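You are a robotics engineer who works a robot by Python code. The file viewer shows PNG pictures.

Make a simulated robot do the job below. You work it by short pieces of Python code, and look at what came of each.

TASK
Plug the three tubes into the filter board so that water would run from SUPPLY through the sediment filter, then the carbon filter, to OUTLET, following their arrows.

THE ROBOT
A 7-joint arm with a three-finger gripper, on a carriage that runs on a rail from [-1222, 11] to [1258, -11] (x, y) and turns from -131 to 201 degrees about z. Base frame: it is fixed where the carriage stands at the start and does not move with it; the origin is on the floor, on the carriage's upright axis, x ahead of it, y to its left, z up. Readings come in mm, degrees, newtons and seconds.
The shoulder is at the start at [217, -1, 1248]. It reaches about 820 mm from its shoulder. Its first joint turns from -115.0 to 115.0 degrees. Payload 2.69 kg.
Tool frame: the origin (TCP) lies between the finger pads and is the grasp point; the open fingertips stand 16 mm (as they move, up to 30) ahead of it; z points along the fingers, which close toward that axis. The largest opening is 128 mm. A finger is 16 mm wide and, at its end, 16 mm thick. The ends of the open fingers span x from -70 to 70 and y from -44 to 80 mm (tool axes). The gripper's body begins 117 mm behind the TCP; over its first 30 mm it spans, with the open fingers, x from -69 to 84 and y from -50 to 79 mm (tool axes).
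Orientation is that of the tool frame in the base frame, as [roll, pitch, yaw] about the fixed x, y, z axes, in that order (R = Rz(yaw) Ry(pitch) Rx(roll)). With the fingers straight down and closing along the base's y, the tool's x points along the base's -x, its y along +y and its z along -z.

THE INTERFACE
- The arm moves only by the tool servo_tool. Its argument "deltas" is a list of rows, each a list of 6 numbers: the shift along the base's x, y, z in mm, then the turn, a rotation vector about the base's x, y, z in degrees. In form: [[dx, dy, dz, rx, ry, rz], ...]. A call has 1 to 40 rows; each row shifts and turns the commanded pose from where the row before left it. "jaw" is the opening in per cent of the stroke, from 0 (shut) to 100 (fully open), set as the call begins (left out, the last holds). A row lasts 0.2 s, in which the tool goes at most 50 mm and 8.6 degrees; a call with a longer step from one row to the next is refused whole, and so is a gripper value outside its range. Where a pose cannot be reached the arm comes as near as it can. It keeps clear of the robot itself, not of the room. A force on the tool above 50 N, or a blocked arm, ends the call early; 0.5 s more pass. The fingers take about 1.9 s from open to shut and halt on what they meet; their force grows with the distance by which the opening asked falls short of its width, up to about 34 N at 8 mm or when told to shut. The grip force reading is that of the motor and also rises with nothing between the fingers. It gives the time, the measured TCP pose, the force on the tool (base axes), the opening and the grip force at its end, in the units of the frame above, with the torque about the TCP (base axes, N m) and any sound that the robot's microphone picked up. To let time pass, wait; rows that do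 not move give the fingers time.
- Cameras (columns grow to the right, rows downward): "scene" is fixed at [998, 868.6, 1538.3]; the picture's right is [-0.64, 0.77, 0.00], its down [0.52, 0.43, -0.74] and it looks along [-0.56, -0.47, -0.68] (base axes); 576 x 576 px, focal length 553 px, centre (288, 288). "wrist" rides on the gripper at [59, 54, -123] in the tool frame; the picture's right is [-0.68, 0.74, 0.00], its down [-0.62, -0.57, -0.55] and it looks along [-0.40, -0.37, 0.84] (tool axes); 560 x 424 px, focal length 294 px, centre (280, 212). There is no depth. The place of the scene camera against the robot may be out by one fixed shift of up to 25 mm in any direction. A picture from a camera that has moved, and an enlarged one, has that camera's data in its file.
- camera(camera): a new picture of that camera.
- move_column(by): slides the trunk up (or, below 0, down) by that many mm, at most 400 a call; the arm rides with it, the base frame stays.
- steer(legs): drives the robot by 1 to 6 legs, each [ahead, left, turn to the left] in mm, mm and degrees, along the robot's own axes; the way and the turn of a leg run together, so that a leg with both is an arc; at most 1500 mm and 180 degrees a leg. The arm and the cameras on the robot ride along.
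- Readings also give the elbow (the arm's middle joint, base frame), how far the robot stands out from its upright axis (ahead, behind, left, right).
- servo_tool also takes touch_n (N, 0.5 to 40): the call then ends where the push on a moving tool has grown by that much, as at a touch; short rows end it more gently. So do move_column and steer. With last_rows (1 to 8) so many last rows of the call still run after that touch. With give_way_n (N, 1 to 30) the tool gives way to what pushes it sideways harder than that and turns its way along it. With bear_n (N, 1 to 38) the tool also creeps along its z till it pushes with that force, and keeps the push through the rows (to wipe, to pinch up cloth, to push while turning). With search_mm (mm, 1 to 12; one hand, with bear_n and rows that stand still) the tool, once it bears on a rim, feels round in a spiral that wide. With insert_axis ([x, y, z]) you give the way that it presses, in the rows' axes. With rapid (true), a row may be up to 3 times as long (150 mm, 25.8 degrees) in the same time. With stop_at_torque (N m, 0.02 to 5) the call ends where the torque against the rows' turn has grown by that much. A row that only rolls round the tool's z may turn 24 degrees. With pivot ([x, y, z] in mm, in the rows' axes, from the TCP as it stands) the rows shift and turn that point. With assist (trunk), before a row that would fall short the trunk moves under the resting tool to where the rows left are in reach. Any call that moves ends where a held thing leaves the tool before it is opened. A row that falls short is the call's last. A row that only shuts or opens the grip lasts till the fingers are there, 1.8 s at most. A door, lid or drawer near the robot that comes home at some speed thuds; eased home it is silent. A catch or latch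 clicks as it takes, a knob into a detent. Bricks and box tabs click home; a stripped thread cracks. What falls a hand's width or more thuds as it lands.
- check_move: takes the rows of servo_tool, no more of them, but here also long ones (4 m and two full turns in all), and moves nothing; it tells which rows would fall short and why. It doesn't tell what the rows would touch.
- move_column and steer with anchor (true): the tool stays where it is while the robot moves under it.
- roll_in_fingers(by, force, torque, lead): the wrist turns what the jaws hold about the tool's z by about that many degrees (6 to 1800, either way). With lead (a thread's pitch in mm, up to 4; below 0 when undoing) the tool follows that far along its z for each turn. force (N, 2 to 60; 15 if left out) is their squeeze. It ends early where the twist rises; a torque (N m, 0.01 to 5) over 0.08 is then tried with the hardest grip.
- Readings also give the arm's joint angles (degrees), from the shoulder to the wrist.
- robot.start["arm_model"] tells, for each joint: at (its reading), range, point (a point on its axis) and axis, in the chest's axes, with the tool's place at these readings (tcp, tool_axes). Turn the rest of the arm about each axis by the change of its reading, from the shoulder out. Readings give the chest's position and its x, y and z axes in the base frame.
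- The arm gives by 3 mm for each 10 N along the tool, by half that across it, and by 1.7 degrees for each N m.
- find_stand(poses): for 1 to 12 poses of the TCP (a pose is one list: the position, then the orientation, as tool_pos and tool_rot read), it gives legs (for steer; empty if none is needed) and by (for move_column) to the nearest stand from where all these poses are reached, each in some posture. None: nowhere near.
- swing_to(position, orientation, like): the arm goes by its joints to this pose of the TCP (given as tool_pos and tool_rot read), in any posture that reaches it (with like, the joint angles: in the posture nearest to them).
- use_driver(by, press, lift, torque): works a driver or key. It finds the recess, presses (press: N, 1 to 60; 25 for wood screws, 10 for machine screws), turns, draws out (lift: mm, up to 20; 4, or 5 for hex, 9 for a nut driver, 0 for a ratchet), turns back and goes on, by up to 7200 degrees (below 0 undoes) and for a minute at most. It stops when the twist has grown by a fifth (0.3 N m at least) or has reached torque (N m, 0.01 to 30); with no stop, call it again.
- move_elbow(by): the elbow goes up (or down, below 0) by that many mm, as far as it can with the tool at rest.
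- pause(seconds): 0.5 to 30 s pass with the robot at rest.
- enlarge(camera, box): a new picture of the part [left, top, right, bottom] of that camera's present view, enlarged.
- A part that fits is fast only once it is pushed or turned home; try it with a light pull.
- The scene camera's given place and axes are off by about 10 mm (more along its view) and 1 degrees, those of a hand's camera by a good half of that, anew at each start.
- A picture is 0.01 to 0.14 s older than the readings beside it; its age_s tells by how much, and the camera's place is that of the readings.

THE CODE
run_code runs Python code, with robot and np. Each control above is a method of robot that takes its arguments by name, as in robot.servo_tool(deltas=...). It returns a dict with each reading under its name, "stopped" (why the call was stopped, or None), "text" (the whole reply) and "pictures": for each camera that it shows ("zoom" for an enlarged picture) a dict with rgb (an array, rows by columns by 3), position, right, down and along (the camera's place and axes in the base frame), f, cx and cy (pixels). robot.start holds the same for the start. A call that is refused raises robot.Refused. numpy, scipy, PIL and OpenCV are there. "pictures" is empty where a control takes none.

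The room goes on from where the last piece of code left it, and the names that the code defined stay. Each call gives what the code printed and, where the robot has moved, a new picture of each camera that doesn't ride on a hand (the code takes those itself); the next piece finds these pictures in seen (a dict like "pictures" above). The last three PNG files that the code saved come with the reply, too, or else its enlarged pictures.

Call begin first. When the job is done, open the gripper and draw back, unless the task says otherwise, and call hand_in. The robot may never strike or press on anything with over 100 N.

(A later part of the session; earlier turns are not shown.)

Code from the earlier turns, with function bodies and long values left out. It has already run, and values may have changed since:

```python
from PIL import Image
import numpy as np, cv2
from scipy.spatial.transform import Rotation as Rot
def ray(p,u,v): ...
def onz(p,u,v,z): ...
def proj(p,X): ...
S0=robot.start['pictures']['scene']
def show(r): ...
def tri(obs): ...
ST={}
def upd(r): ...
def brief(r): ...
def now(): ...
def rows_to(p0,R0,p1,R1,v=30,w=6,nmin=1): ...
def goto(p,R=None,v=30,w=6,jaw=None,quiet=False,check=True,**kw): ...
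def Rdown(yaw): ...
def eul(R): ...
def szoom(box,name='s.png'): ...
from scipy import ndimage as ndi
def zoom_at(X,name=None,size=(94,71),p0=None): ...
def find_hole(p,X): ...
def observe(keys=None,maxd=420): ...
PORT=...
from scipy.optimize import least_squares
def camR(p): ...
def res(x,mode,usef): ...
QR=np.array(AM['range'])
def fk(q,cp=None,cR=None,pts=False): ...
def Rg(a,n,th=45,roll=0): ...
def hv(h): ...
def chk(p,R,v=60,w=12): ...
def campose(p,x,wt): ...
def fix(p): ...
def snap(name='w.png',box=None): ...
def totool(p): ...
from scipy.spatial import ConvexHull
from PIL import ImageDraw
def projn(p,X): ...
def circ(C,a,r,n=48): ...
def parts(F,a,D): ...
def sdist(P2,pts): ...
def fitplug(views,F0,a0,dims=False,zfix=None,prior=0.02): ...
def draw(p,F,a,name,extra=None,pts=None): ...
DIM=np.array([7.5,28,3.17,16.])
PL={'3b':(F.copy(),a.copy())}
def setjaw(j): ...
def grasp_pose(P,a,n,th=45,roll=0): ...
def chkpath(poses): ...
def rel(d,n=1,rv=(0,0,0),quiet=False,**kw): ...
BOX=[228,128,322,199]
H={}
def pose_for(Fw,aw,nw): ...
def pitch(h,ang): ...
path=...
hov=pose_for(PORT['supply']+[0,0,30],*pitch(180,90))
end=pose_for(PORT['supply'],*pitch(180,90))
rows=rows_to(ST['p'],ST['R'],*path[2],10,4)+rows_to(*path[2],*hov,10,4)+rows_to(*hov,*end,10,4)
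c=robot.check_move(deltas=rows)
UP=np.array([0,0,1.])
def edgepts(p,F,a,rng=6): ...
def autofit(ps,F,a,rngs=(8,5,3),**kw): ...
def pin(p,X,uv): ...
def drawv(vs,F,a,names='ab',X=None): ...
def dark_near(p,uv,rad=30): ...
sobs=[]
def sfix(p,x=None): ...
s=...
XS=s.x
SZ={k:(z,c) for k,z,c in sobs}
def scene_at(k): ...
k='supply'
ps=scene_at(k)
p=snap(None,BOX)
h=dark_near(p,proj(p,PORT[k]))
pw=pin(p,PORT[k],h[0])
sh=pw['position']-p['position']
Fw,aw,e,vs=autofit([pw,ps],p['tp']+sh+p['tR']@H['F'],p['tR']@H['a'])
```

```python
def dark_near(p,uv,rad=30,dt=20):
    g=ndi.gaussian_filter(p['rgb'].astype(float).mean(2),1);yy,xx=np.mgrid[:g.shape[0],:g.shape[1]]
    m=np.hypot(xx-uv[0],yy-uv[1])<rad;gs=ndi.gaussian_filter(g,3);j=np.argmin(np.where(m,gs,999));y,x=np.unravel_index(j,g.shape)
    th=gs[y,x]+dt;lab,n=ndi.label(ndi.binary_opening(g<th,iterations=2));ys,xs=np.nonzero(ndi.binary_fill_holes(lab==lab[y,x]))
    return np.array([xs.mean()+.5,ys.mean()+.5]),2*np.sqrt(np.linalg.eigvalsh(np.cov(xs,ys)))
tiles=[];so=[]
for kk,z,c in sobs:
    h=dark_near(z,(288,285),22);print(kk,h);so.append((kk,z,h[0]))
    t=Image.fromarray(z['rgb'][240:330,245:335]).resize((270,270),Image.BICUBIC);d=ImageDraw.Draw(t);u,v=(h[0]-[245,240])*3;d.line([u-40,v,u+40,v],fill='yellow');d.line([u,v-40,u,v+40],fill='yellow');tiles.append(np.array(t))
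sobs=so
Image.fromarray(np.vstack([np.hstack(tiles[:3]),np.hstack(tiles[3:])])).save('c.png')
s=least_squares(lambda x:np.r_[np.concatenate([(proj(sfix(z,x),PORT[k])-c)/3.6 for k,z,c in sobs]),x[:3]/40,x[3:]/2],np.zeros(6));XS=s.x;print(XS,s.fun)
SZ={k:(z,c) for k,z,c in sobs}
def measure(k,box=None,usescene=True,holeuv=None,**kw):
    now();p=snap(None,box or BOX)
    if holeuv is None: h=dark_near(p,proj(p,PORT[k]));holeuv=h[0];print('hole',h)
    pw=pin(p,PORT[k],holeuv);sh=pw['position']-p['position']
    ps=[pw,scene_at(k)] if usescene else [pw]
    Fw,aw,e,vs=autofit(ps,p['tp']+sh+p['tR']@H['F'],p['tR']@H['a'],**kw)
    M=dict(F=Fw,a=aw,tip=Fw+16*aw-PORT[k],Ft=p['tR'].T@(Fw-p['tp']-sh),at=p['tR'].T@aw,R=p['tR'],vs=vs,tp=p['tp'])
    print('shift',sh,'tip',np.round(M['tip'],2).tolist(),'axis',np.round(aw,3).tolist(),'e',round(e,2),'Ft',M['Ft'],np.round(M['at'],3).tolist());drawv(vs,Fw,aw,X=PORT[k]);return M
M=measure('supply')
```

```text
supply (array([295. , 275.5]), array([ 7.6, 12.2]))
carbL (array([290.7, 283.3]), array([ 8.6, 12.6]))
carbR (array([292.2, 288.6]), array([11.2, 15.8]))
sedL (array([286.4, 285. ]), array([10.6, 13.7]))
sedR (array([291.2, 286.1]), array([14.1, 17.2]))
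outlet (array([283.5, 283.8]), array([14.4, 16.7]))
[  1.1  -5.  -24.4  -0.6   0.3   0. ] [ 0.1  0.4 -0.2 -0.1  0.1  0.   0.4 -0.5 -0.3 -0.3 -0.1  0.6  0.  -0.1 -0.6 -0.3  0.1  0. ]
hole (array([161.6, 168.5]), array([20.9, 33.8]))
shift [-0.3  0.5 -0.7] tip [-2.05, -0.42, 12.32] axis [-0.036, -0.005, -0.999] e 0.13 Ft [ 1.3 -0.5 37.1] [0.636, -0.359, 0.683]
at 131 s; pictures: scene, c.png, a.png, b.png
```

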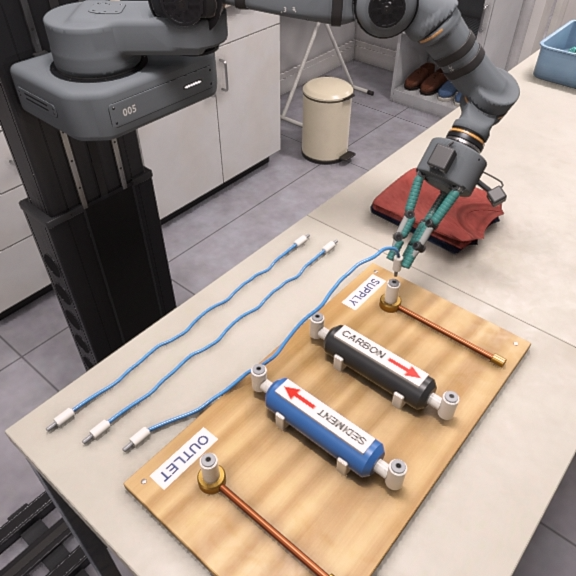

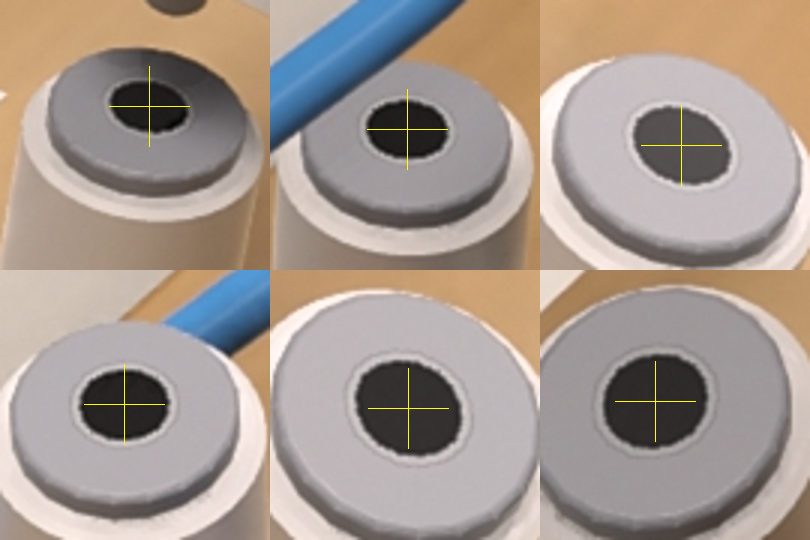

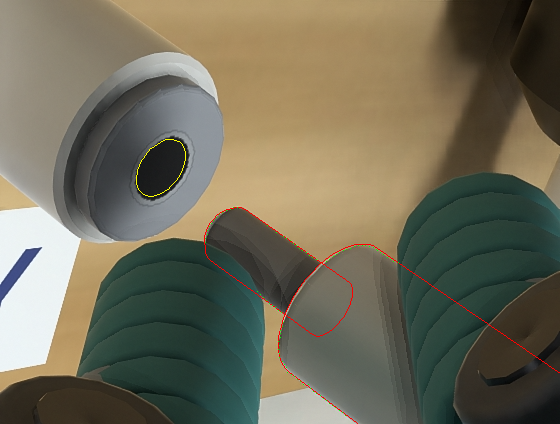

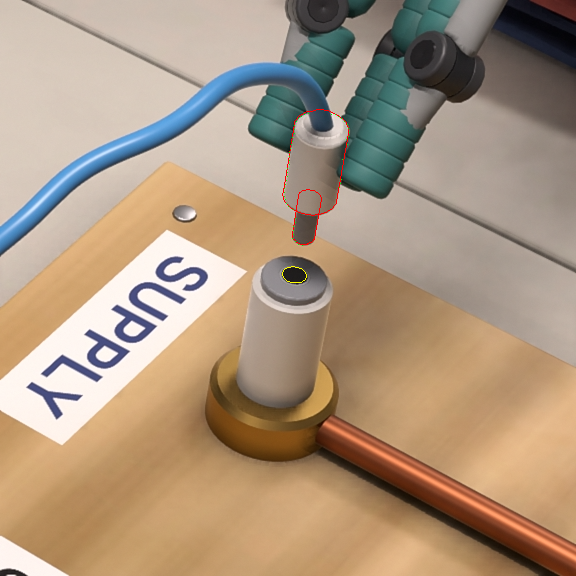

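```python
def correct(M,h,rot=True,n=4):
    H['F'],H['a']=M['Ft'],M['at']
    rv=np.cross(M['a'],[0,0,-1.]) if rot else np.zeros(3)
    arm=M['R']@(M['Ft']+16*M['at'])
    d=np.array([0,0,h])-M['tip']-(Rot.from_rotvec(rv).apply(arm)-arm)
    return rel(d,n,np.degrees(rv))
correct(M,5.5)
M=measure('supply')
```

```text
t 132.3 pos [317.5, 556.5, 920.9] rot [152.7, 39.6, 140.3] F [-0.2, 0.8, -1.4] M [0.01, -0.01, 0.0] gap 18.9 gf 33.9 stop None
   q [-41.9, 3.6, 87.4, 47.0, -65.2, 96.7, 144.6]
hole (array([178. , 192.6]), array([20.4, 35.3]))
shift [-0.8 -0.1 -1. ] tip [0.37, -0.79, 6.73] axis [-0.003, -0.007, -1.0] e 0.16 Ft [ 1.5 -0.3 36.4] [0.636, -0.36, 0.683]
at 133 s; pictures: scene, a.png, b.png
```

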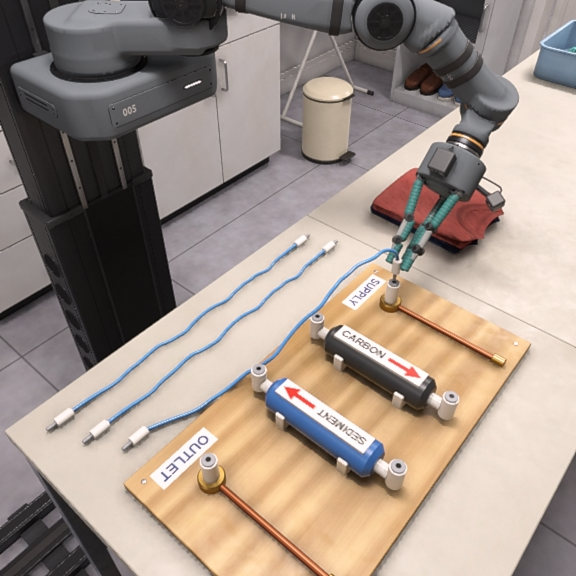

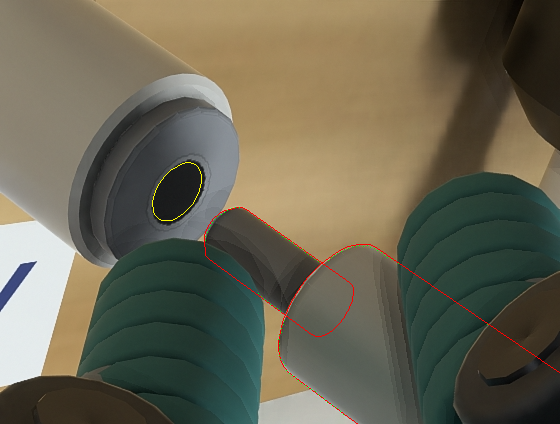

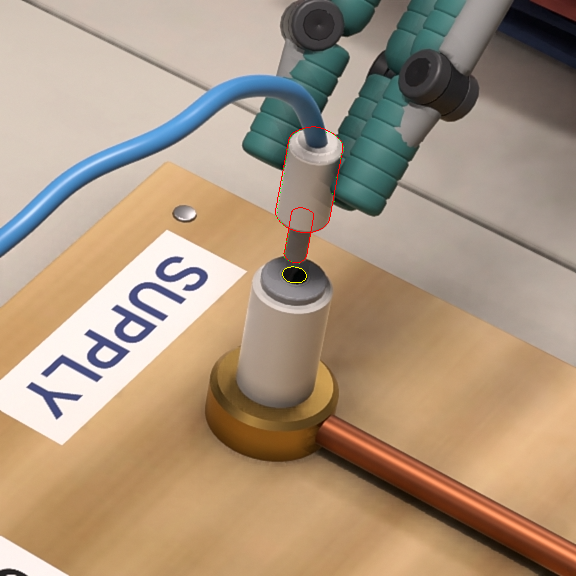

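```python
rel([-0.3,0.6,-4.5],3)
M=measure('supply',holeuv=None) if False else None
now();snap('c.png',BOX)
z0=ST['p'][2];print(z0)
rel([0,0,-10],14,touch_n=4)
r=now();print(r['mean force'],r['tool_pos'])
snap('a.png',BOX);szoom([345,236,441,332],'b.png');
```

```text
t 135.4 pos [316.1, 557.5, 915.4] rot [152.8, 39.6, 140.3] F [-0.7, -1.5, -0.2] M [-0.02, 0.01, -0.02] gap 18.9 gf 33.8 stop None
   q [-41.7, 3.3, 88.9, 44.8, -65.4, 97.6, 143.9]
915.5
t 139.4 pos [316.3, 557.4, 910.4] rot [152.4, 39.6, 140.2] F [1.1, 1.0, 0.3] M [0.02, 0.02, -0.01] gap 18.9 gf 33.1 stop stopped in row 13: the force on the tool changed by as much as was asked; the commanded pose now lies on the row's line, as far along as the tool got
   q [-41.6, 3.1, 90.5, 43.0, -65.7, 97.9, 143.8]
   ! stopped in row 13: the force on the tool changed by as much as was asked; the commanded pose now lies on the row's line, as far along as the tool got
[0.94, 0.25, -0.25] [316.2, 557.4, 910.4]
at 140 s; pictures: scene, c.png, a.png, b.png
```

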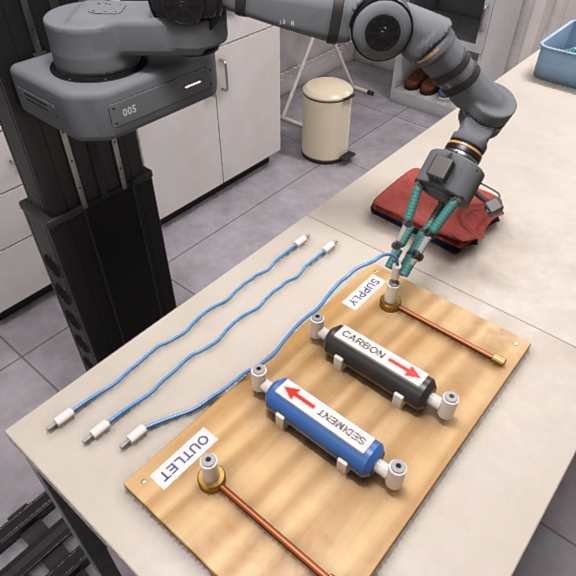

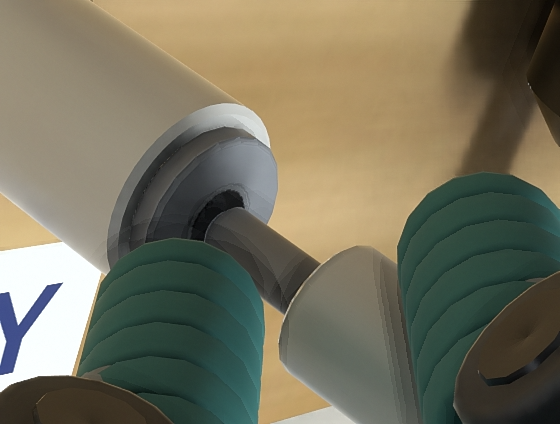

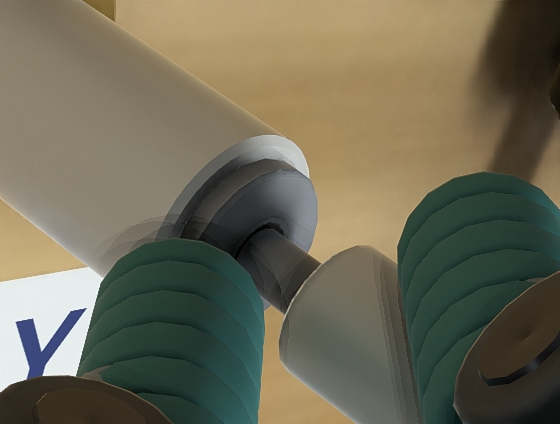

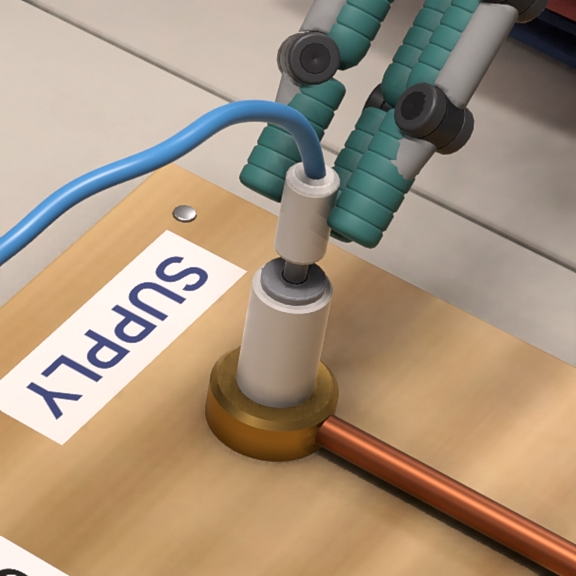

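```python
def step(d,n=2):
    r=upd(robot.servo_tool(deltas=[[d[0]/n,d[1]/n,d[2]/n,0,0,0]]*n+[[0]*6]*3))
    ex=[l for l in r['text'].split('\n') if not l.startswith(('clock','tool_pos','tool_rot','contact_force','mean force','moment','finger_gap','gripper_force','joint angles','elbow','joints allow','trunk travel','robot x','stands out','chest '))]
    print(r['tool_pos'],'F',r.get('mean force',r['contact_force']),'M',r['moment'],'gap',r['finger_gap'],ex);return r
tiles=[]
for i in range(6):
    r=step([0,0,-1.5]);tiles.append(snap(None,BOX)['rgb'][100:400,130:430])
    if np.linalg.norm(r['mean force'])>14: break
while len(tiles)<6: tiles.append(tiles[-1]*0)
Image.fromarray(np.vstack([np.hstack(tiles[:3]),np.hstack(tiles[3:])])).save('a.png')
szoom([345,236,441,332],'b.png');
```

```text
[316.0, 557.2, 910.3] F [2.08, 1.31, 2.5] M [0.04, -0.14, 0.05] gap 18.9 []
[316.6, 556.4, 907.3] F [0.57, 0.22, 2.62] M [0.03, -0.05, 0.04] gap 18.9 []
[316.0, 557.2, 904.9] F [0.6, 0.72, 4.08] M [0.04, -0.12, 0.0] gap 18.9 []
[316.0, 557.1, 904.7] F [0.0, 1.8, 4.82] M [0.09, -0.12, 0.05] gap 18.9 []
[316.1, 557.3, 903.7] F [0.16, 1.37, 6.51] M [0.05, -0.14, 0.06] gap 18.9 []
[317.2, 556.2, 904.0] F [0.74, 0.55, 8.85] M [0.06, -0.24, 0.02] gap 18.9 []
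at 147 s; pictures: scene, a.png, b.png
```

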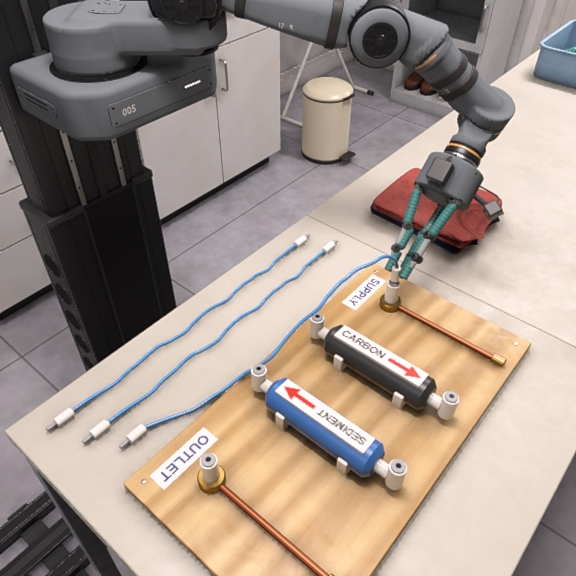

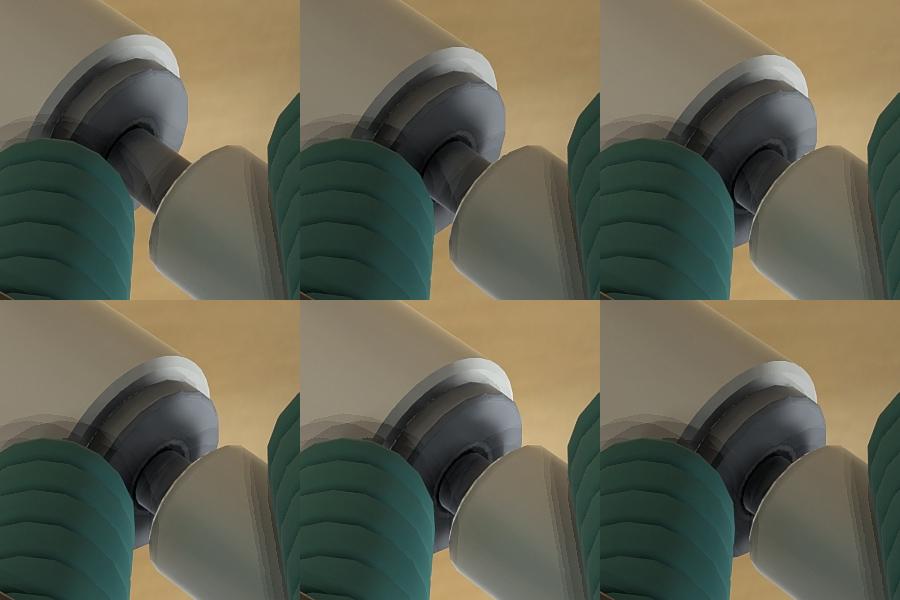

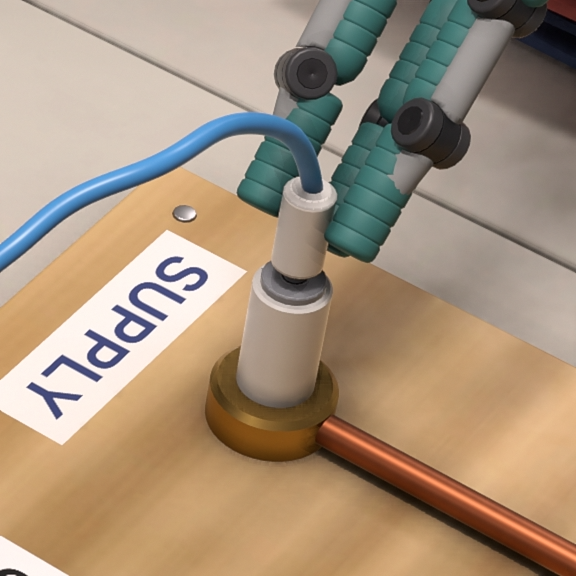

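```python
def pushsteps(n=6,dz=1.5,fmax=19,name='a.png'):
    tiles=[]
    for i in range(n):
        r=step([0,0,-dz]);tiles.append(snap(None,BOX)['rgb'][100:400,130:430])
        if np.linalg.norm(r['mean force'])>fmax or r['stopped']: break
    while len(tiles)%3: tiles.append(tiles[-1]*0)
    Image.fromarray(np.vstack([np.hstack(tiles[i:i+3]) for i in range(0,len(tiles),3)])).save(name)
pushsteps()
szoom([345,236,441,332],'b.png');
```

```text
[317.5, 557.1, 902.3] F [0.39, 0.88, 11.7] M [0.07, -0.3, 0.04] gap 18.9 []
[317.4, 557.3, 900.1] F [1.17, 0.43, 9.89] M [0.04, -0.22, 0.0] gap 18.9 []
[316.7, 557.4, 898.1] F [1.42, 0.09, 10.47] M [0.02, -0.28, -0.04] gap 18.9 ['heard: snap']
[316.7, 557.3, 898.0] F [0.41, 0.83, 15.06] M [0.04, -0.36, 0.03] gap 18.9 []
[316.7, 557.2, 897.9] F [0.97, 1.31, 17.65] M [0.04, -0.4, 0.0] gap 18.9 []
[316.7, 557.1, 897.8] F [1.11, 1.18, 22.12] M [-0.01, -0.52, 0.02] gap 18.9 []
at 154 s; pictures: scene, a.png, b.png
```

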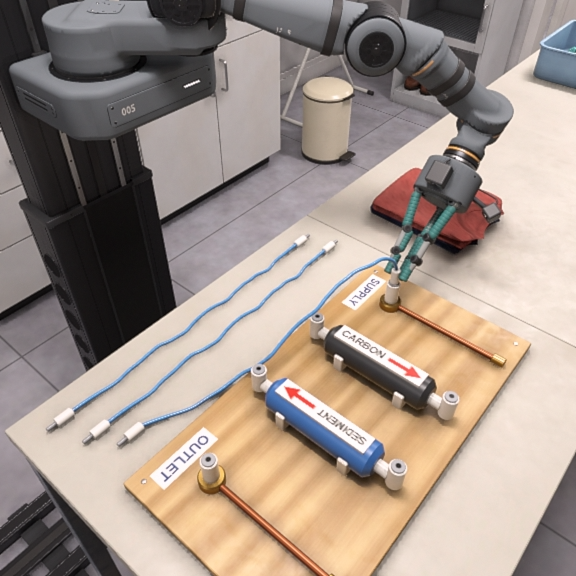

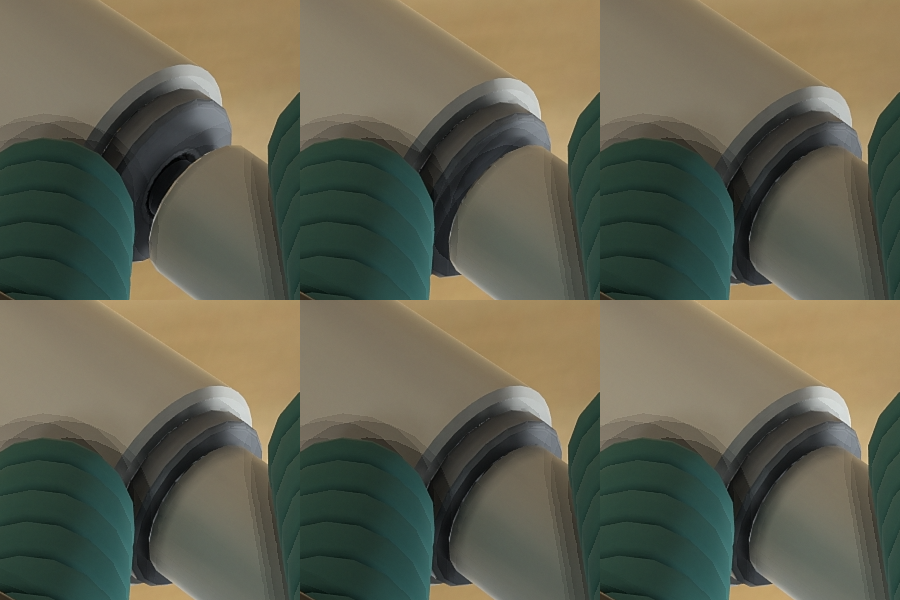

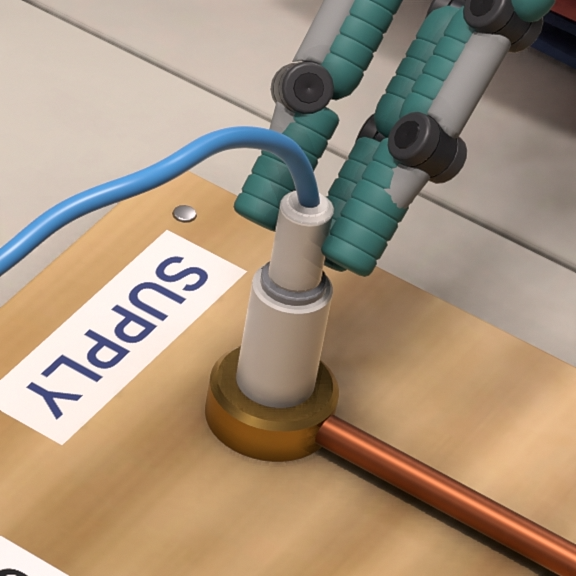

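```python
def pulltest(fp=6):
    r=step([0,0,5],3);tot=0
    for i in range(8):
        r=step([0,0,1.2]);
        if r['mean force'][2]<-fp: break
    snap('a.png',BOX)
    step([0,0,r['mean force'][2]*0.37])
pulltest()
```

```text
[317.0, 557.4, 898.0] F [1.99, 0.16, 10.48] M [0.0, -0.28, 0.03] gap 18.9 []
[317.1, 557.5, 898.0] F [2.87, -0.03, 4.95] M [0.01, -0.18, -0.01] gap 18.9 []
[317.1, 557.5, 898.1] F [2.91, 0.17, 2.54] M [0.03, -0.13, 0.0] gap 18.9 []
[317.2, 557.5, 898.2] F [0.86, 0.1, 0.28] M [0.03, -0.03, 0.01] gap 18.9 []
[317.7, 557.7, 898.4] F [1.95, 0.04, -3.24] M [0.05, 0.05, 0.05] gap 18.9 []
[317.8, 557.8, 898.5] F [2.02, -0.25, -8.81] M [0.05, 0.16, 0.04] gap 18.9 []
[317.6, 557.7, 898.4] F [1.84, 0.11, -0.82] M [0.03, -0.03, -0.01] gap 18.9 []
at 162 s; pictures: scene, a.png
```

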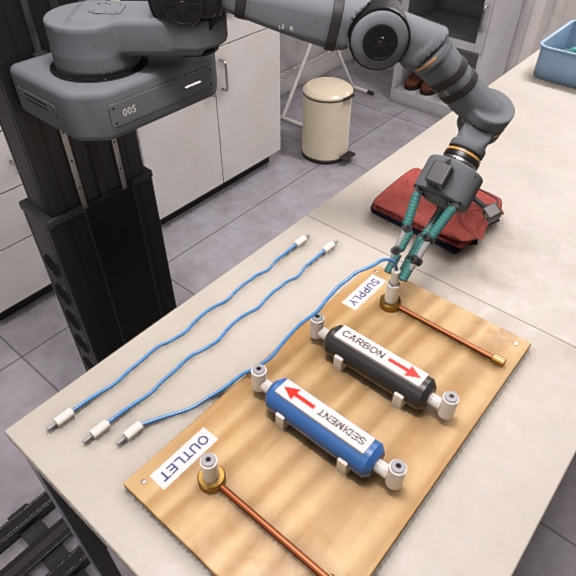

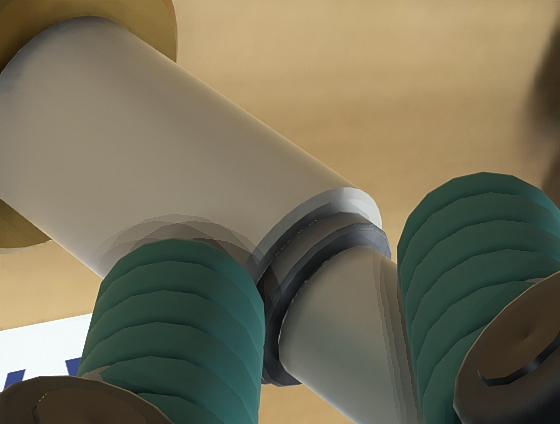

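```python
r=setjaw(30);print(r['finger_gap'],r['mean force'])
rel(-ST['R'][:,2]*50,6,touch_n=6)
snap('a.png')
goto(ST['p']+[0,0,70],quiet=True)
goto([400,480,1030],Rdown(-150))
goto([560,450,1030],Rdown(-80))
g=grasp_pose([790,410,808],[1,0,0],UP,45,120)
for hh in (0,-20,-40):
    i=grasp_pose(PORT['sedR']+[0,0,15],[0,0,-1],hv(hh),45,120)
    print(hh,robot.find_stand(poses=[list(map(float,g[0]))+eul(g[1]),list(map(float,i[0]))+eul(i[1])])['text'])
```

```text
38.1 [0.06, 0.06, 0.47]
t 165.6 pos [281.3, 556.6, 932.8] rot [152.5, 39.6, 140.2] F [0.3, 0.0, -0.3] M [-0.01, -0.01, -0.03] gap 38.1 gf 0.0 stop None
   q [-43.3, 2.0, 99.7, 15.9, -75.6, 120.7, 124.0]
t 169.8 pos [396.4, 477.5, 1030.3] rot [179.9, 0.0, -149.8] F [-1.2, 1.1, -0.7] M [0.05, 0.0, 0.01] gap 37.7 gf 0.1 stop None
   q [-90.3, 95.7, 46.4, 88.7, -13.6, 52.2, 39.1]
t 172.7 pos [561.7, 449.9, 1030.4] rot [179.7, 0.2, -80.2] F [-0.2, 0.2, 0.0] M [-0.01, -0.04, -0.01] gap 37.7 gf 0.0 stop None
   q [-73.4, 103.1, 41.6, 94.6, -12.9, 51.0, -55.0]
0 legs: None
by: None
-20 legs: [[6.2, -357.6, 0.0], [0.0, 0.0, -30.0]]
by: -100.0
-40 legs: [[5.4, -313.2, 0.0], [0.0, 0.0, -30.0]]
by: -100.0
at 173 s; pictures: scene, a.png
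```

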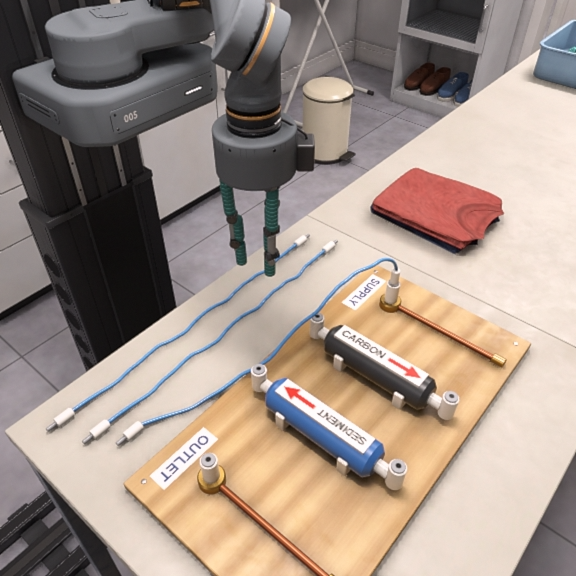

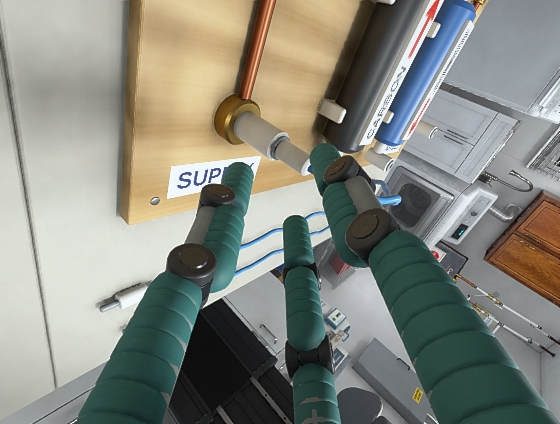

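```python
def stand(x,dz=0,head=90):
    return np.array([x,-0.009*x,1269+dz]),Rot.from_euler('z',head,degrees=True).as_matrix()
MID=QR.mean(1);HALF=(QR[:,1]-QR[:,0])/2
def ik(p,R,st,q0,reg=0.0):
    def f(q):
        pp,RR=fk(q,*st);return np.r_[pp-p,Rot.from_matrix(RR@R.T).as_rotvec()*200,0.6*((q-MID)/HALF)**3]
    s=least_squares(f,np.clip(q0,QR[:,0]+1,QR[:,1]-1),bounds=(QR[:,0],QR[:,1]),max_nfev=60)
    return s.x,np.linalg.norm(s.fun[:6])
q0=np.array([0,0,60,80,0,50,-50.])
for x in(650,750,850):
  for dz in(-120,):
    st=stand(x,dz);out=[]
    q,e=ik(*g,st,q0);print(x,dz,'pick',q.round(),round(e,1))
    for hh in (0,-20,-40):
        i=grasp_pose(PORT['sedR']+[0,0,15],[0,0,-1],hv(hh),45,120)
        q,e=ik(*i,st,[0,0,80,40,50,80,-100]);print('    ',hh,q.round(),round(e,1))
```

```text
650 -120 pick [ 35. -70.  59. 126. -72.  49.  24.] 0.0
     0 [  17.    0.   88.   16.   10.  104. -114.] 23.6
     -20 [  29.  -15.   71.   56.   34.   72. -105.] 0.0
     -40 [ -20.   48.   63.   76.   47.   59. -110.] 0.0
750 -120 pick [ 26. -74.  60. 114. -54.  57.  10.] 0.0
     0 [   9.    0.   88.   16.   14.  101. -107.] 11.3
     -20 [  11.   -4.   65.   70.   44.   62. -106.] 0.0
     -40 [ -27.   44.   59.   86.   62.   49. -112.] 0.0
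850 -120 pick [ -3. -50.  61. 112. -50.  59.   9.] 0.0
     0 [  1.   0.  89.  16.  18.  94. -99.] 7.0
     -20 [  10.  -14.   65.   71.   52.   52. -100.] 0.0
     -40 [ -29.   33.   57.   92.   77.   41. -113.] 0.0
at 173 s; pictures: none, as the robot has not moved
```

```python
r=upd(robot.steer(legs=[[3.4,-200,0]]));brief(r)
r=upd(robot.move_column(by=-100,anchor=True));brief(r);print(r['chest position'],r['robot x, y, heading'])
goto([800,400,930],Rdown(-45),jaw=70);now()
p=snap('w.png')
```

```text
t 174.6 pos [765.3, 449.1, 1029.1] rot [179.9, 0.3, -80.3] F [0.6, 0.3, 0.0] M [0.01, 0.05, 0.0] gap 37.7 gf 0.1 stop None
   q [-73.6, 103.1, 41.5, 94.7, -13.2, 50.9, -54.5]
t 176.8 pos [765.4, 448.4, 1030.2] rot [-179.9, 0.2, -80.1] F [1.0, 0.1, 0.8] M [0.03, -0.03, 0.02] gap 37.7 gf 0.1 stop None
   q [-67.6, 97.6, 28.5, 91.7, -19.2, 70.1, -60.7]
[704.6, -5.9, 1162.5] [707.3, -8.9, 88.6]
t 178.4 pos [801.0, 400.4, 930.8] rot [179.9, 0.1, -45.0] F [0.9, -0.1, 0.3] M [0.03, 0.02, -0.04] gap 90.0 gf 0.1 stop None
   q [-74.3, 111.9, 39.5, 100.2, -12.1, 47.1, -96.6]
at 179 s; pictures: scene, w.png
```

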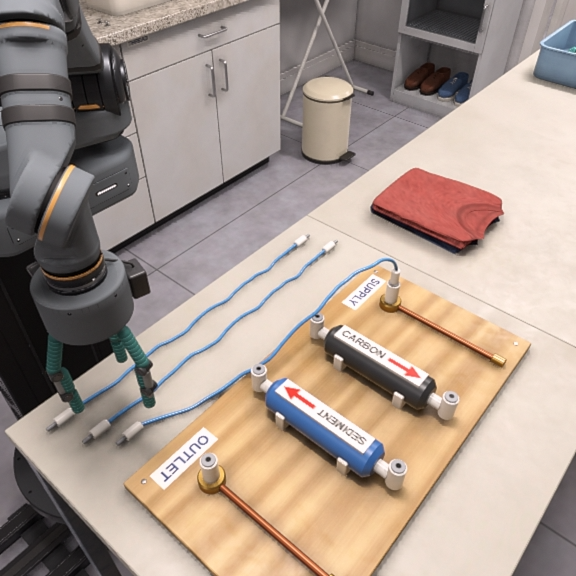

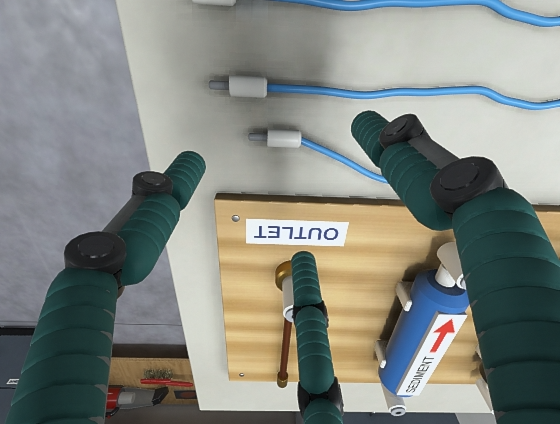

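```python
ZT=807.6
def locate(p,tip,rear,z=ZT,name='a',size=(120,91),zfix=True):
    T=onz(p,*tip,z);B=onz(p,*rear,z);a=(T-B)/np.linalg.norm(T-B);C=(T+B)/2;F=C+a*6
    print('len',np.linalg.norm(T-B))
    pz=zoom_at(C,None,size=size,p0=p)
    F,a,e,vs=autofit([pz],F,a,rngs=(10,7,4,3),zfix=z if zfix else None);drawv(vs,F,a,name)
    print(F,np.round(a,3).tolist(),'heading',np.degrees(np.arctan2(a[1],a[0])),e);return F,a,vs
F,a,vs=locate(p,(248,137),(302,139));PL['3a']=(F,a)
F2,a2,vs=locate(p,(209,85),(268,88),name='b');PL['2a']=(F2,a2)
```

```text
len 45.5791275392833
[813.2 403.4 807.6] [1.0, -0.015, 0.002] heading -0.8567289460043687 0.06468445702578668
len 45.139138126499915
[842.4 363.9 807.6] [1.0, -0.01, 0.008] heading -0.5645016781040298 0.0811484896419758
at 179 s; pictures: a.png, b.png
```

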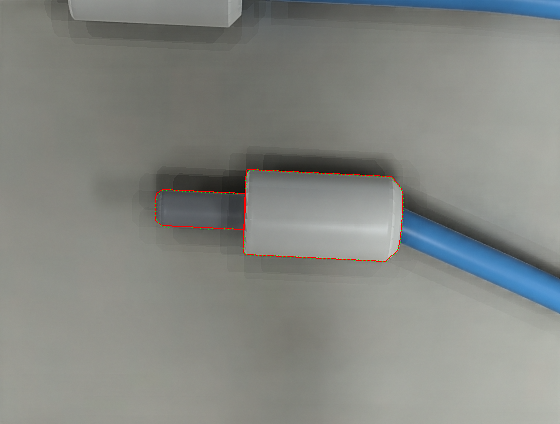

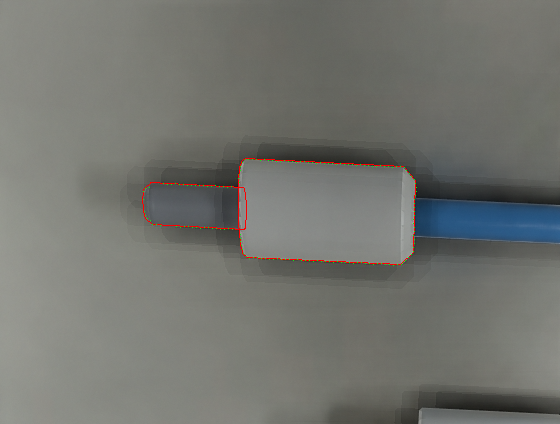

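```python
def approach(F,a,roll=120,th=45,SP=15.5):
    a=a*[1,1,0];a/=np.linalg.norm(a)
    gp,gR=grasp_pose(F-SP*a,a,UP,th,roll)
    rows=rows_to(ST['p'],ST['R'],gp+[0,0,90],gR)+rows_to(gp+[0,0,90],gR,gp,gR)
    c=robot.check_move(deltas=rows)
    if 'every row' not in c['text']: print(c['text']);return None
    goto(gp+[0,0,90],gR,jaw=24,quiet=True);now()
    goto(gp+[0,0,30],gR,v=15,quiet=True);now()
    p=snap(None);ST['p']=p['tp']
    goto(gp+[0,0,9],gR,v=6,touch_n=4);now()
    p=zoom_at(F-8*a,None,size=(140,106));F1,a1,e,vs=autofit([p],F,a,rngs=(10,7,4,3),zfix=F[2],prior=0.1);drawv(vs,F1,a1,'a')
    gp1,_=grasp_pose(F1-SP*a,a,UP,th,roll)
    print('plug',F1,np.round(a1,3).tolist(),e,'to go',gp1-p['tp']);return gp1-p['tp']
F,a=PL['3a'];d=approach(F,a)
szoom([70,370,190,490],'b.png');
```

```text
t 184.3 pos [786.7, 403.2, 842.1] rot [-152.9, -37.9, -40.5] F [0.6, 0.3, -0.1] M [0.0, 0.01, -0.02] gap 31.2 gf 0.1 stop None
   q [-96.8, 101.1, 63.4, 101.4, -94.4, 53.6, -5.1]
plug [812.6 403.4 807.6] [1.0, -0.015, -0.003] 0.04517788479114214 to go [ -1.1   1.8 -10. ]
at 185 s; pictures: scene, a.png, b.png
```

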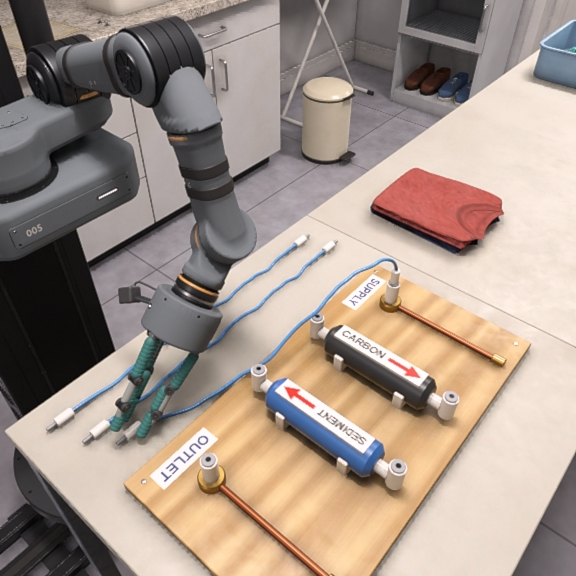

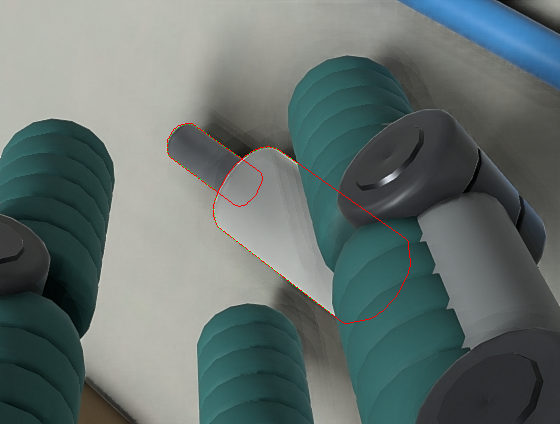

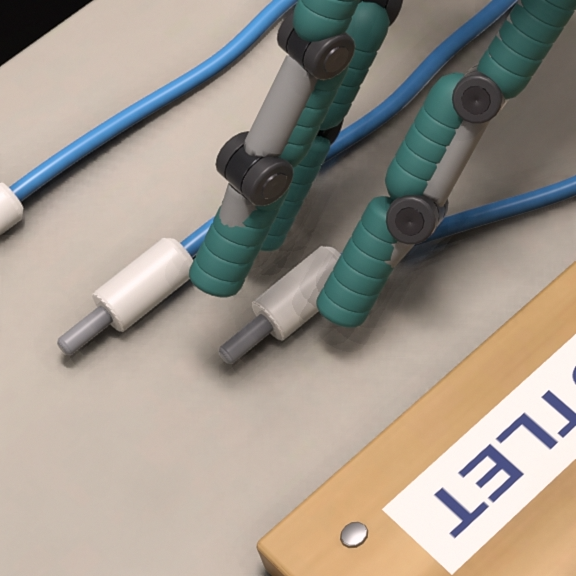

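```python
def pinch(d,F,a):
    rel([d[0],d[1],-3],3,quiet=True)
    rel([0,0,-10],16,touch_n=3,quiet=True)
    r=setjaw(18);print(r['finger_gap'])
    rel([0,0,-5],12,touch_n=3,quiet=True)
    r=now();print(r['mean force'],r['tool_pos'])
    r=setjaw(0);brief(r);print(r['mean force'])
    p=snap(None,BOX);F1,a1,e,vs=autofit([p],F,a,rngs=(12,8,5,3),zfix=F[2],prior=0.1);drawv(vs,F1,a1,'a')
    H['F']=p['tR'].T@(F1-p['tp']);H['a']=p['tR'].T@a1;H['n']=p['tR'].T@UP;print(H['F'],np.round(H['a'],3).tolist(),e)
def inhand(name='b'):
    now();p=totool(snap(None,BOX));draw(p,H['F'],H['a'],name+'.png');return p
pinch(d,F,a)
rel([-8,0,40],8);inhand();
```

```text
t 188.2 pos [783.7, 404.3, 835.1] rot [-153.0, -37.9, -40.4] F [-0.8, 0.5, 0.9] M [0.0, 0.03, -0.01] gap 30.3 gf 0.1 stop stopped in row 11: the force on the tool changed by as much as was asked; the commanded pose now lies on the row's line, as far along as the tool got
   q [-96.4, 100.3, 64.8, 100.4, -94.5, 53.6, -4.6]
   ! stopped in row 11: the force on the tool changed by as much as was asked; the commanded pose now lies on the row's line, as far along as the tool got
22.4
t 191.9 pos [783.7, 405.3, 832.9] rot [-153.0, -37.9, -40.4] F [-0.1, 0.1, 0.5] M [0.01, 0.01, -0.01] gap 22.4 gf 0.0 stop stopped in row 10: the force on the tool changed by as much as was asked; the commanded pose now lies on the row's line, as far along as the tool got
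   q [-96.3, 100.2, 65.2, 100.2, -94.5, 53.6, -4.4]
   ! stopped in row 10: the force on the tool changed by as much as was asked; the commanded pose now lies on the row's line, as far along as the tool got
[-0.09, 0.21, 0.08] [785.4, 405.0, 833.0]
t 193.8 pos [785.4, 405.0, 833.0] rot [-153.0, -37.9, -40.4] F [-0.4, -0.6, 0.3] M [0.0, 0.0, 0.01] gap 19.2 gf 33.6 stop None
   q [-96.1, 100.2, 65.2, 100.1, -94.6, 53.6, -4.5]
[-0.32, 0.11, -0.38]
[ 2.2 -1.  37.7] [0.604, -0.358, 0.712] 0.06932239729946367
t 195.7 pos [776.2, 405.4, 872.0] rot [-153.0, -37.9, -40.4] F [0.5, 0.1, 0.3] M [-0.01, -0.04, 0.02] gap 19.2 gf 34.1 stop None
   q [-95.6, 98.4, 57.8, 104.5, -90.9, 54.7, -8.8]
at 196 s; pictures: scene, a.png, b.png
```

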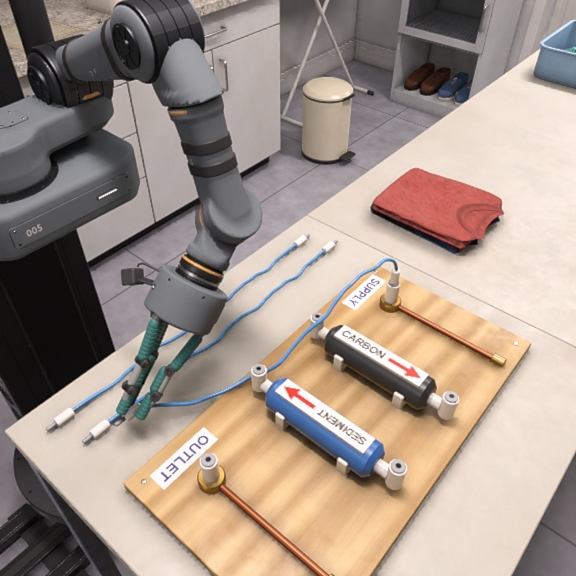

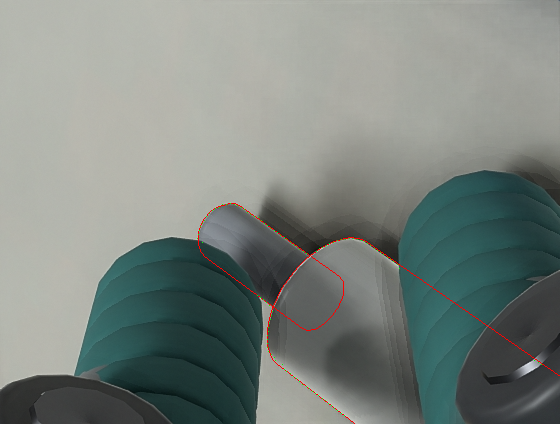

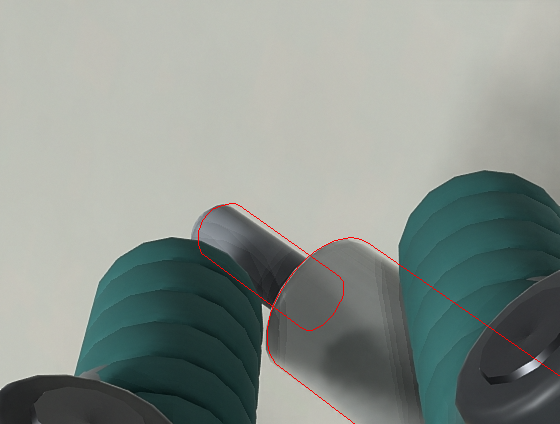

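```python
def follow(path,v=10,w=4,**kw):
    p,R=ST['p'],ST['R'];rows=[]
    for p1,R1 in path:
        rows+=rows_to(p,R,p1,R1,40,10);p,R=np.array(p1,float),R1
    c=robot.check_move(deltas=rows)
    if 'every row' not in c['text']: print(c['text']);return False
    for P,R in path:
        r=goto(P,R,v=v,w=w,**kw)
        if r['stopped']: return False
    return True
follow([pose_for([785,420,930],*pitch(-3,30)),pose_for([765,445,970],*pitch(-8,60)),pose_for([750,490,980],*pitch(-15,85))])
inhand();szoom([130,230,430,470],'c.png');
```

```text
t 198.7 pos [771.9, 421.3, 967.0] rot [-172.2, -13.2, -34.5] F [0.3, -0.8, 0.0] M [-0.01, 0.01, 0.01] gap 19.2 gf 33.4 stop None
   q [-62.6, 84.7, 25.3, 118.0, -36.5, 39.5, -68.7]
t 200.7 pos [770.8, 443.5, 1006.1] rot [172.4, 12.8, -39.1] F [-0.2, -0.6, 0.6] M [0.0, -0.02, -0.01] gap 19.2 gf 33.6 stop None
   q [-37.8, 78.5, 23.1, 109.1, -3.8, 67.1, -121.2]
t 202.6 pos [772.4, 485.0, 1011.8] rot [157.1, 33.2, -52.4] F [0.0, 0.5, 0.4] M [0.01, -0.03, 0.03] gap 19.2 gf 33.7 stop None
   q [-23.2, 72.7, 35.4, 101.0, 7.4, 86.3, -138.9]
at 203 s; pictures: scene, b.png, c.png
```

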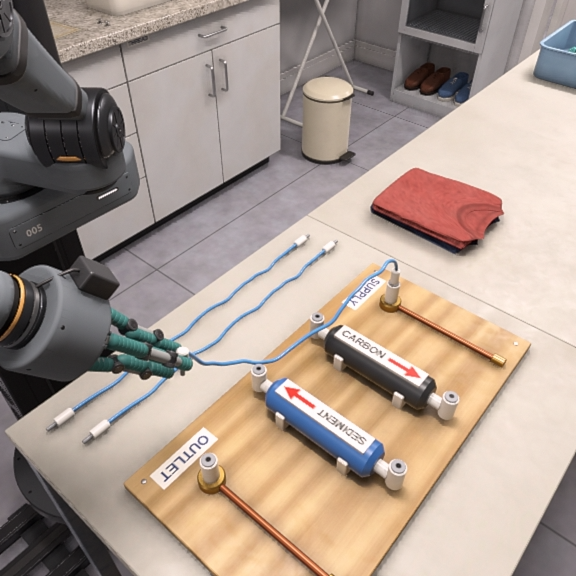

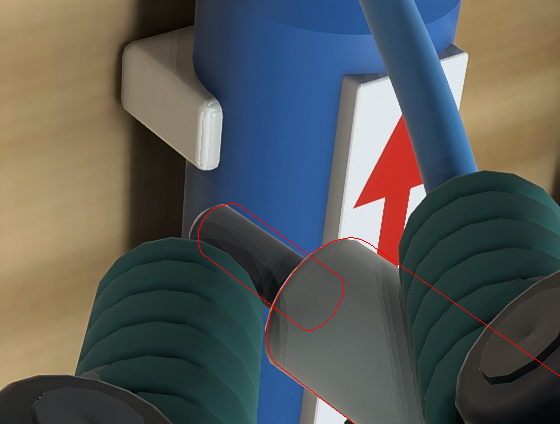

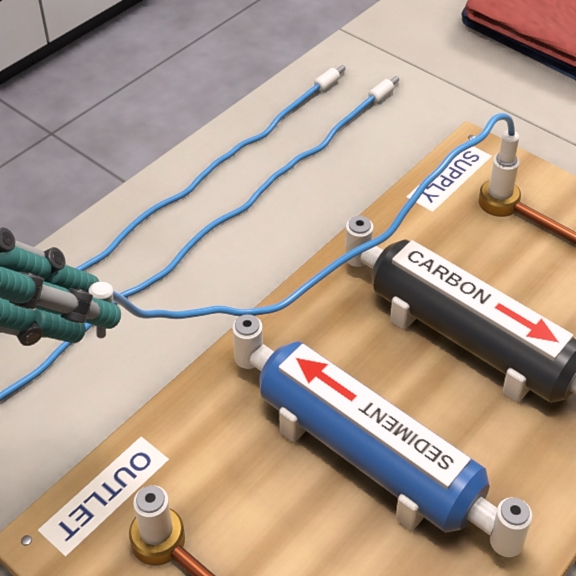

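```python
szoom([145,315,241,411],'a.png');snap('b.png');
```

```text
at 203 s; pictures: a.png, b.png
```

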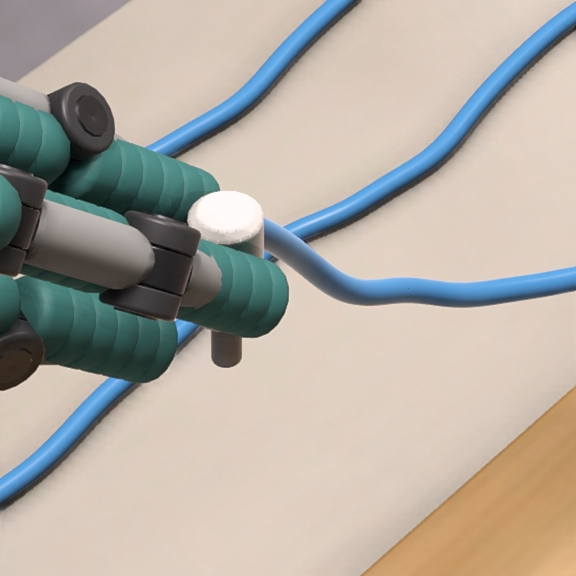

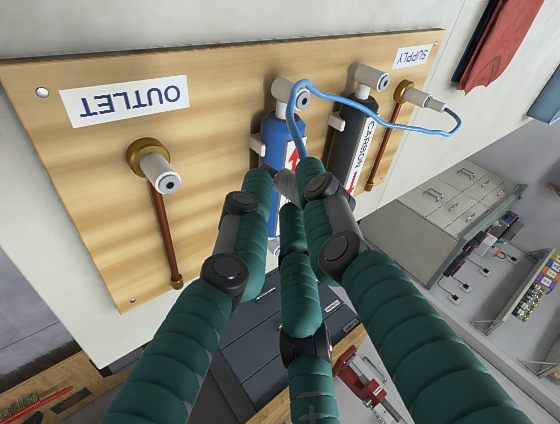

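```python
k='sedR'
follow([pose_for([740,600,975],*pitch(-22,90)),pose_for([680,720,950],*pitch(-25,90)),pose_for(PORT[k]+[0,0,32],*pitch(-25,90))])
M=measure(k)
```

```text
t 205.8 pos [764.1, 590.1, 1001.8] rot [153.4, 37.3, -61.3] F [-0.3, 1.0, 0.1] M [0.01, 0.0, -0.01] gap 19.2 gf 33.7 stop None
   q [-20.5, 61.5, 46.2, 85.0, 17.4, 87.7, -128.1]
t 209.1 pos [702.2, 714.7, 977.2] rot [153.5, 36.6, -64.2] F [0.5, -0.4, 0.4] M [-0.01, 0.01, -0.01] gap 19.2 gf 33.8 stop None
   q [-17.6, 43.1, 59.6, 63.5, 25.1, 81.3, -108.2]
t 211.0 pos [658.8, 730.7, 934.7] rot [153.1, 37.2, -64.4] F [0.1, 0.2, 0.6] M [0.0, 0.0, 0.01] gap 19.2 gf 33.0 stop None
   q [-20.7, 41.5, 65.9, 61.2, 31.0, 74.6, -106.8]
hole (array([123.6, 171.4]), array([21.1, 32.8]))
shift [ 0.4  0.2 -0.1] tip [2.35, -3.91, 17.15] axis [0.033, -0.018, -0.999] e 0.12 Ft [ 2.5 -1.5 37.8] [0.628, -0.372, 0.684]
at 212 s; pictures: scene, a.png, b.png
```

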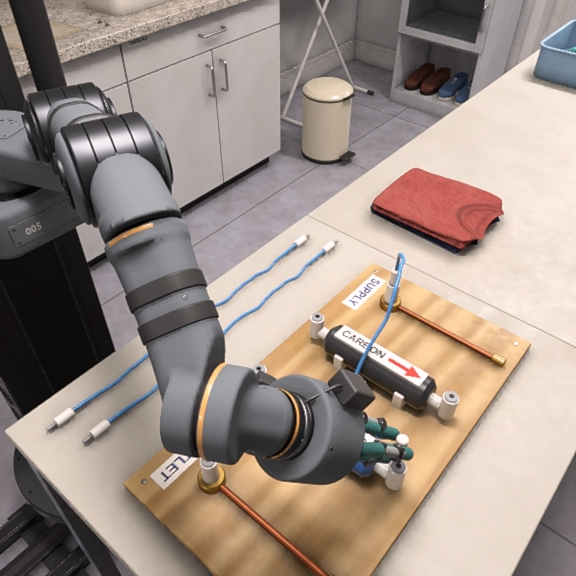

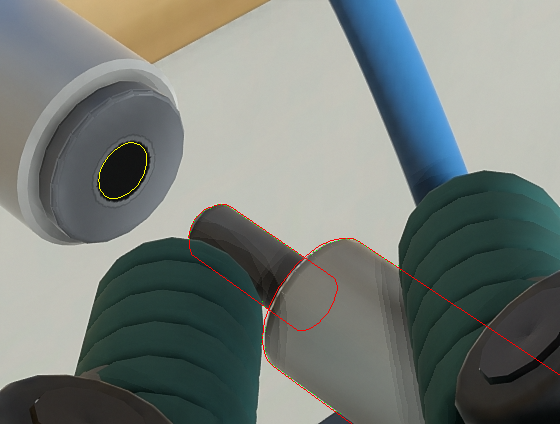

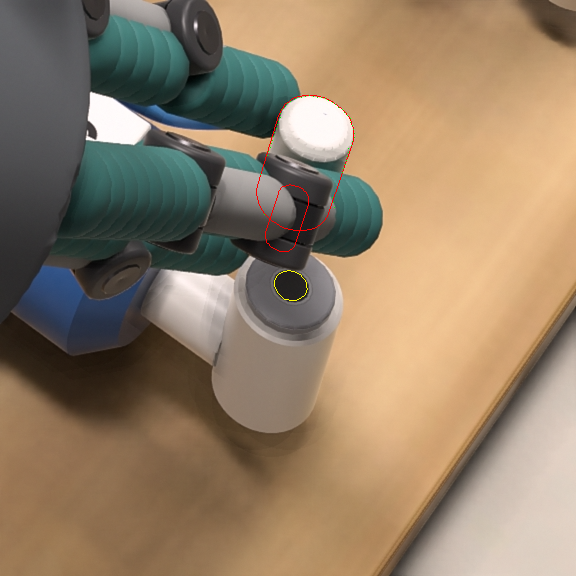

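```python
correct(M,7)
M=measure(k)
```

```text
t 212.9 pos [656.5, 732.6, 922.6] rot [151.1, 38.7, -65.9] F [-0.2, 0.3, 0.2] M [0.02, 0.0, 0.02] gap 19.2 gf 34.1 stop None
   q [-20.3, 41.5, 68.6, 60.4, 33.9, 74.7, -109.6]
hole (array([157.7, 202.2]), array([21. , 34.8]))
shift [0.1 0.1 0. ] tip [-1.17, 0.52, 6.28] axis [-0.005, 0.005, -1.0] e 0.12 Ft [ 2.3 -1.7 38.5] [0.621, -0.376, 0.688]
at 213 s; pictures: scene, a.png, b.png
```

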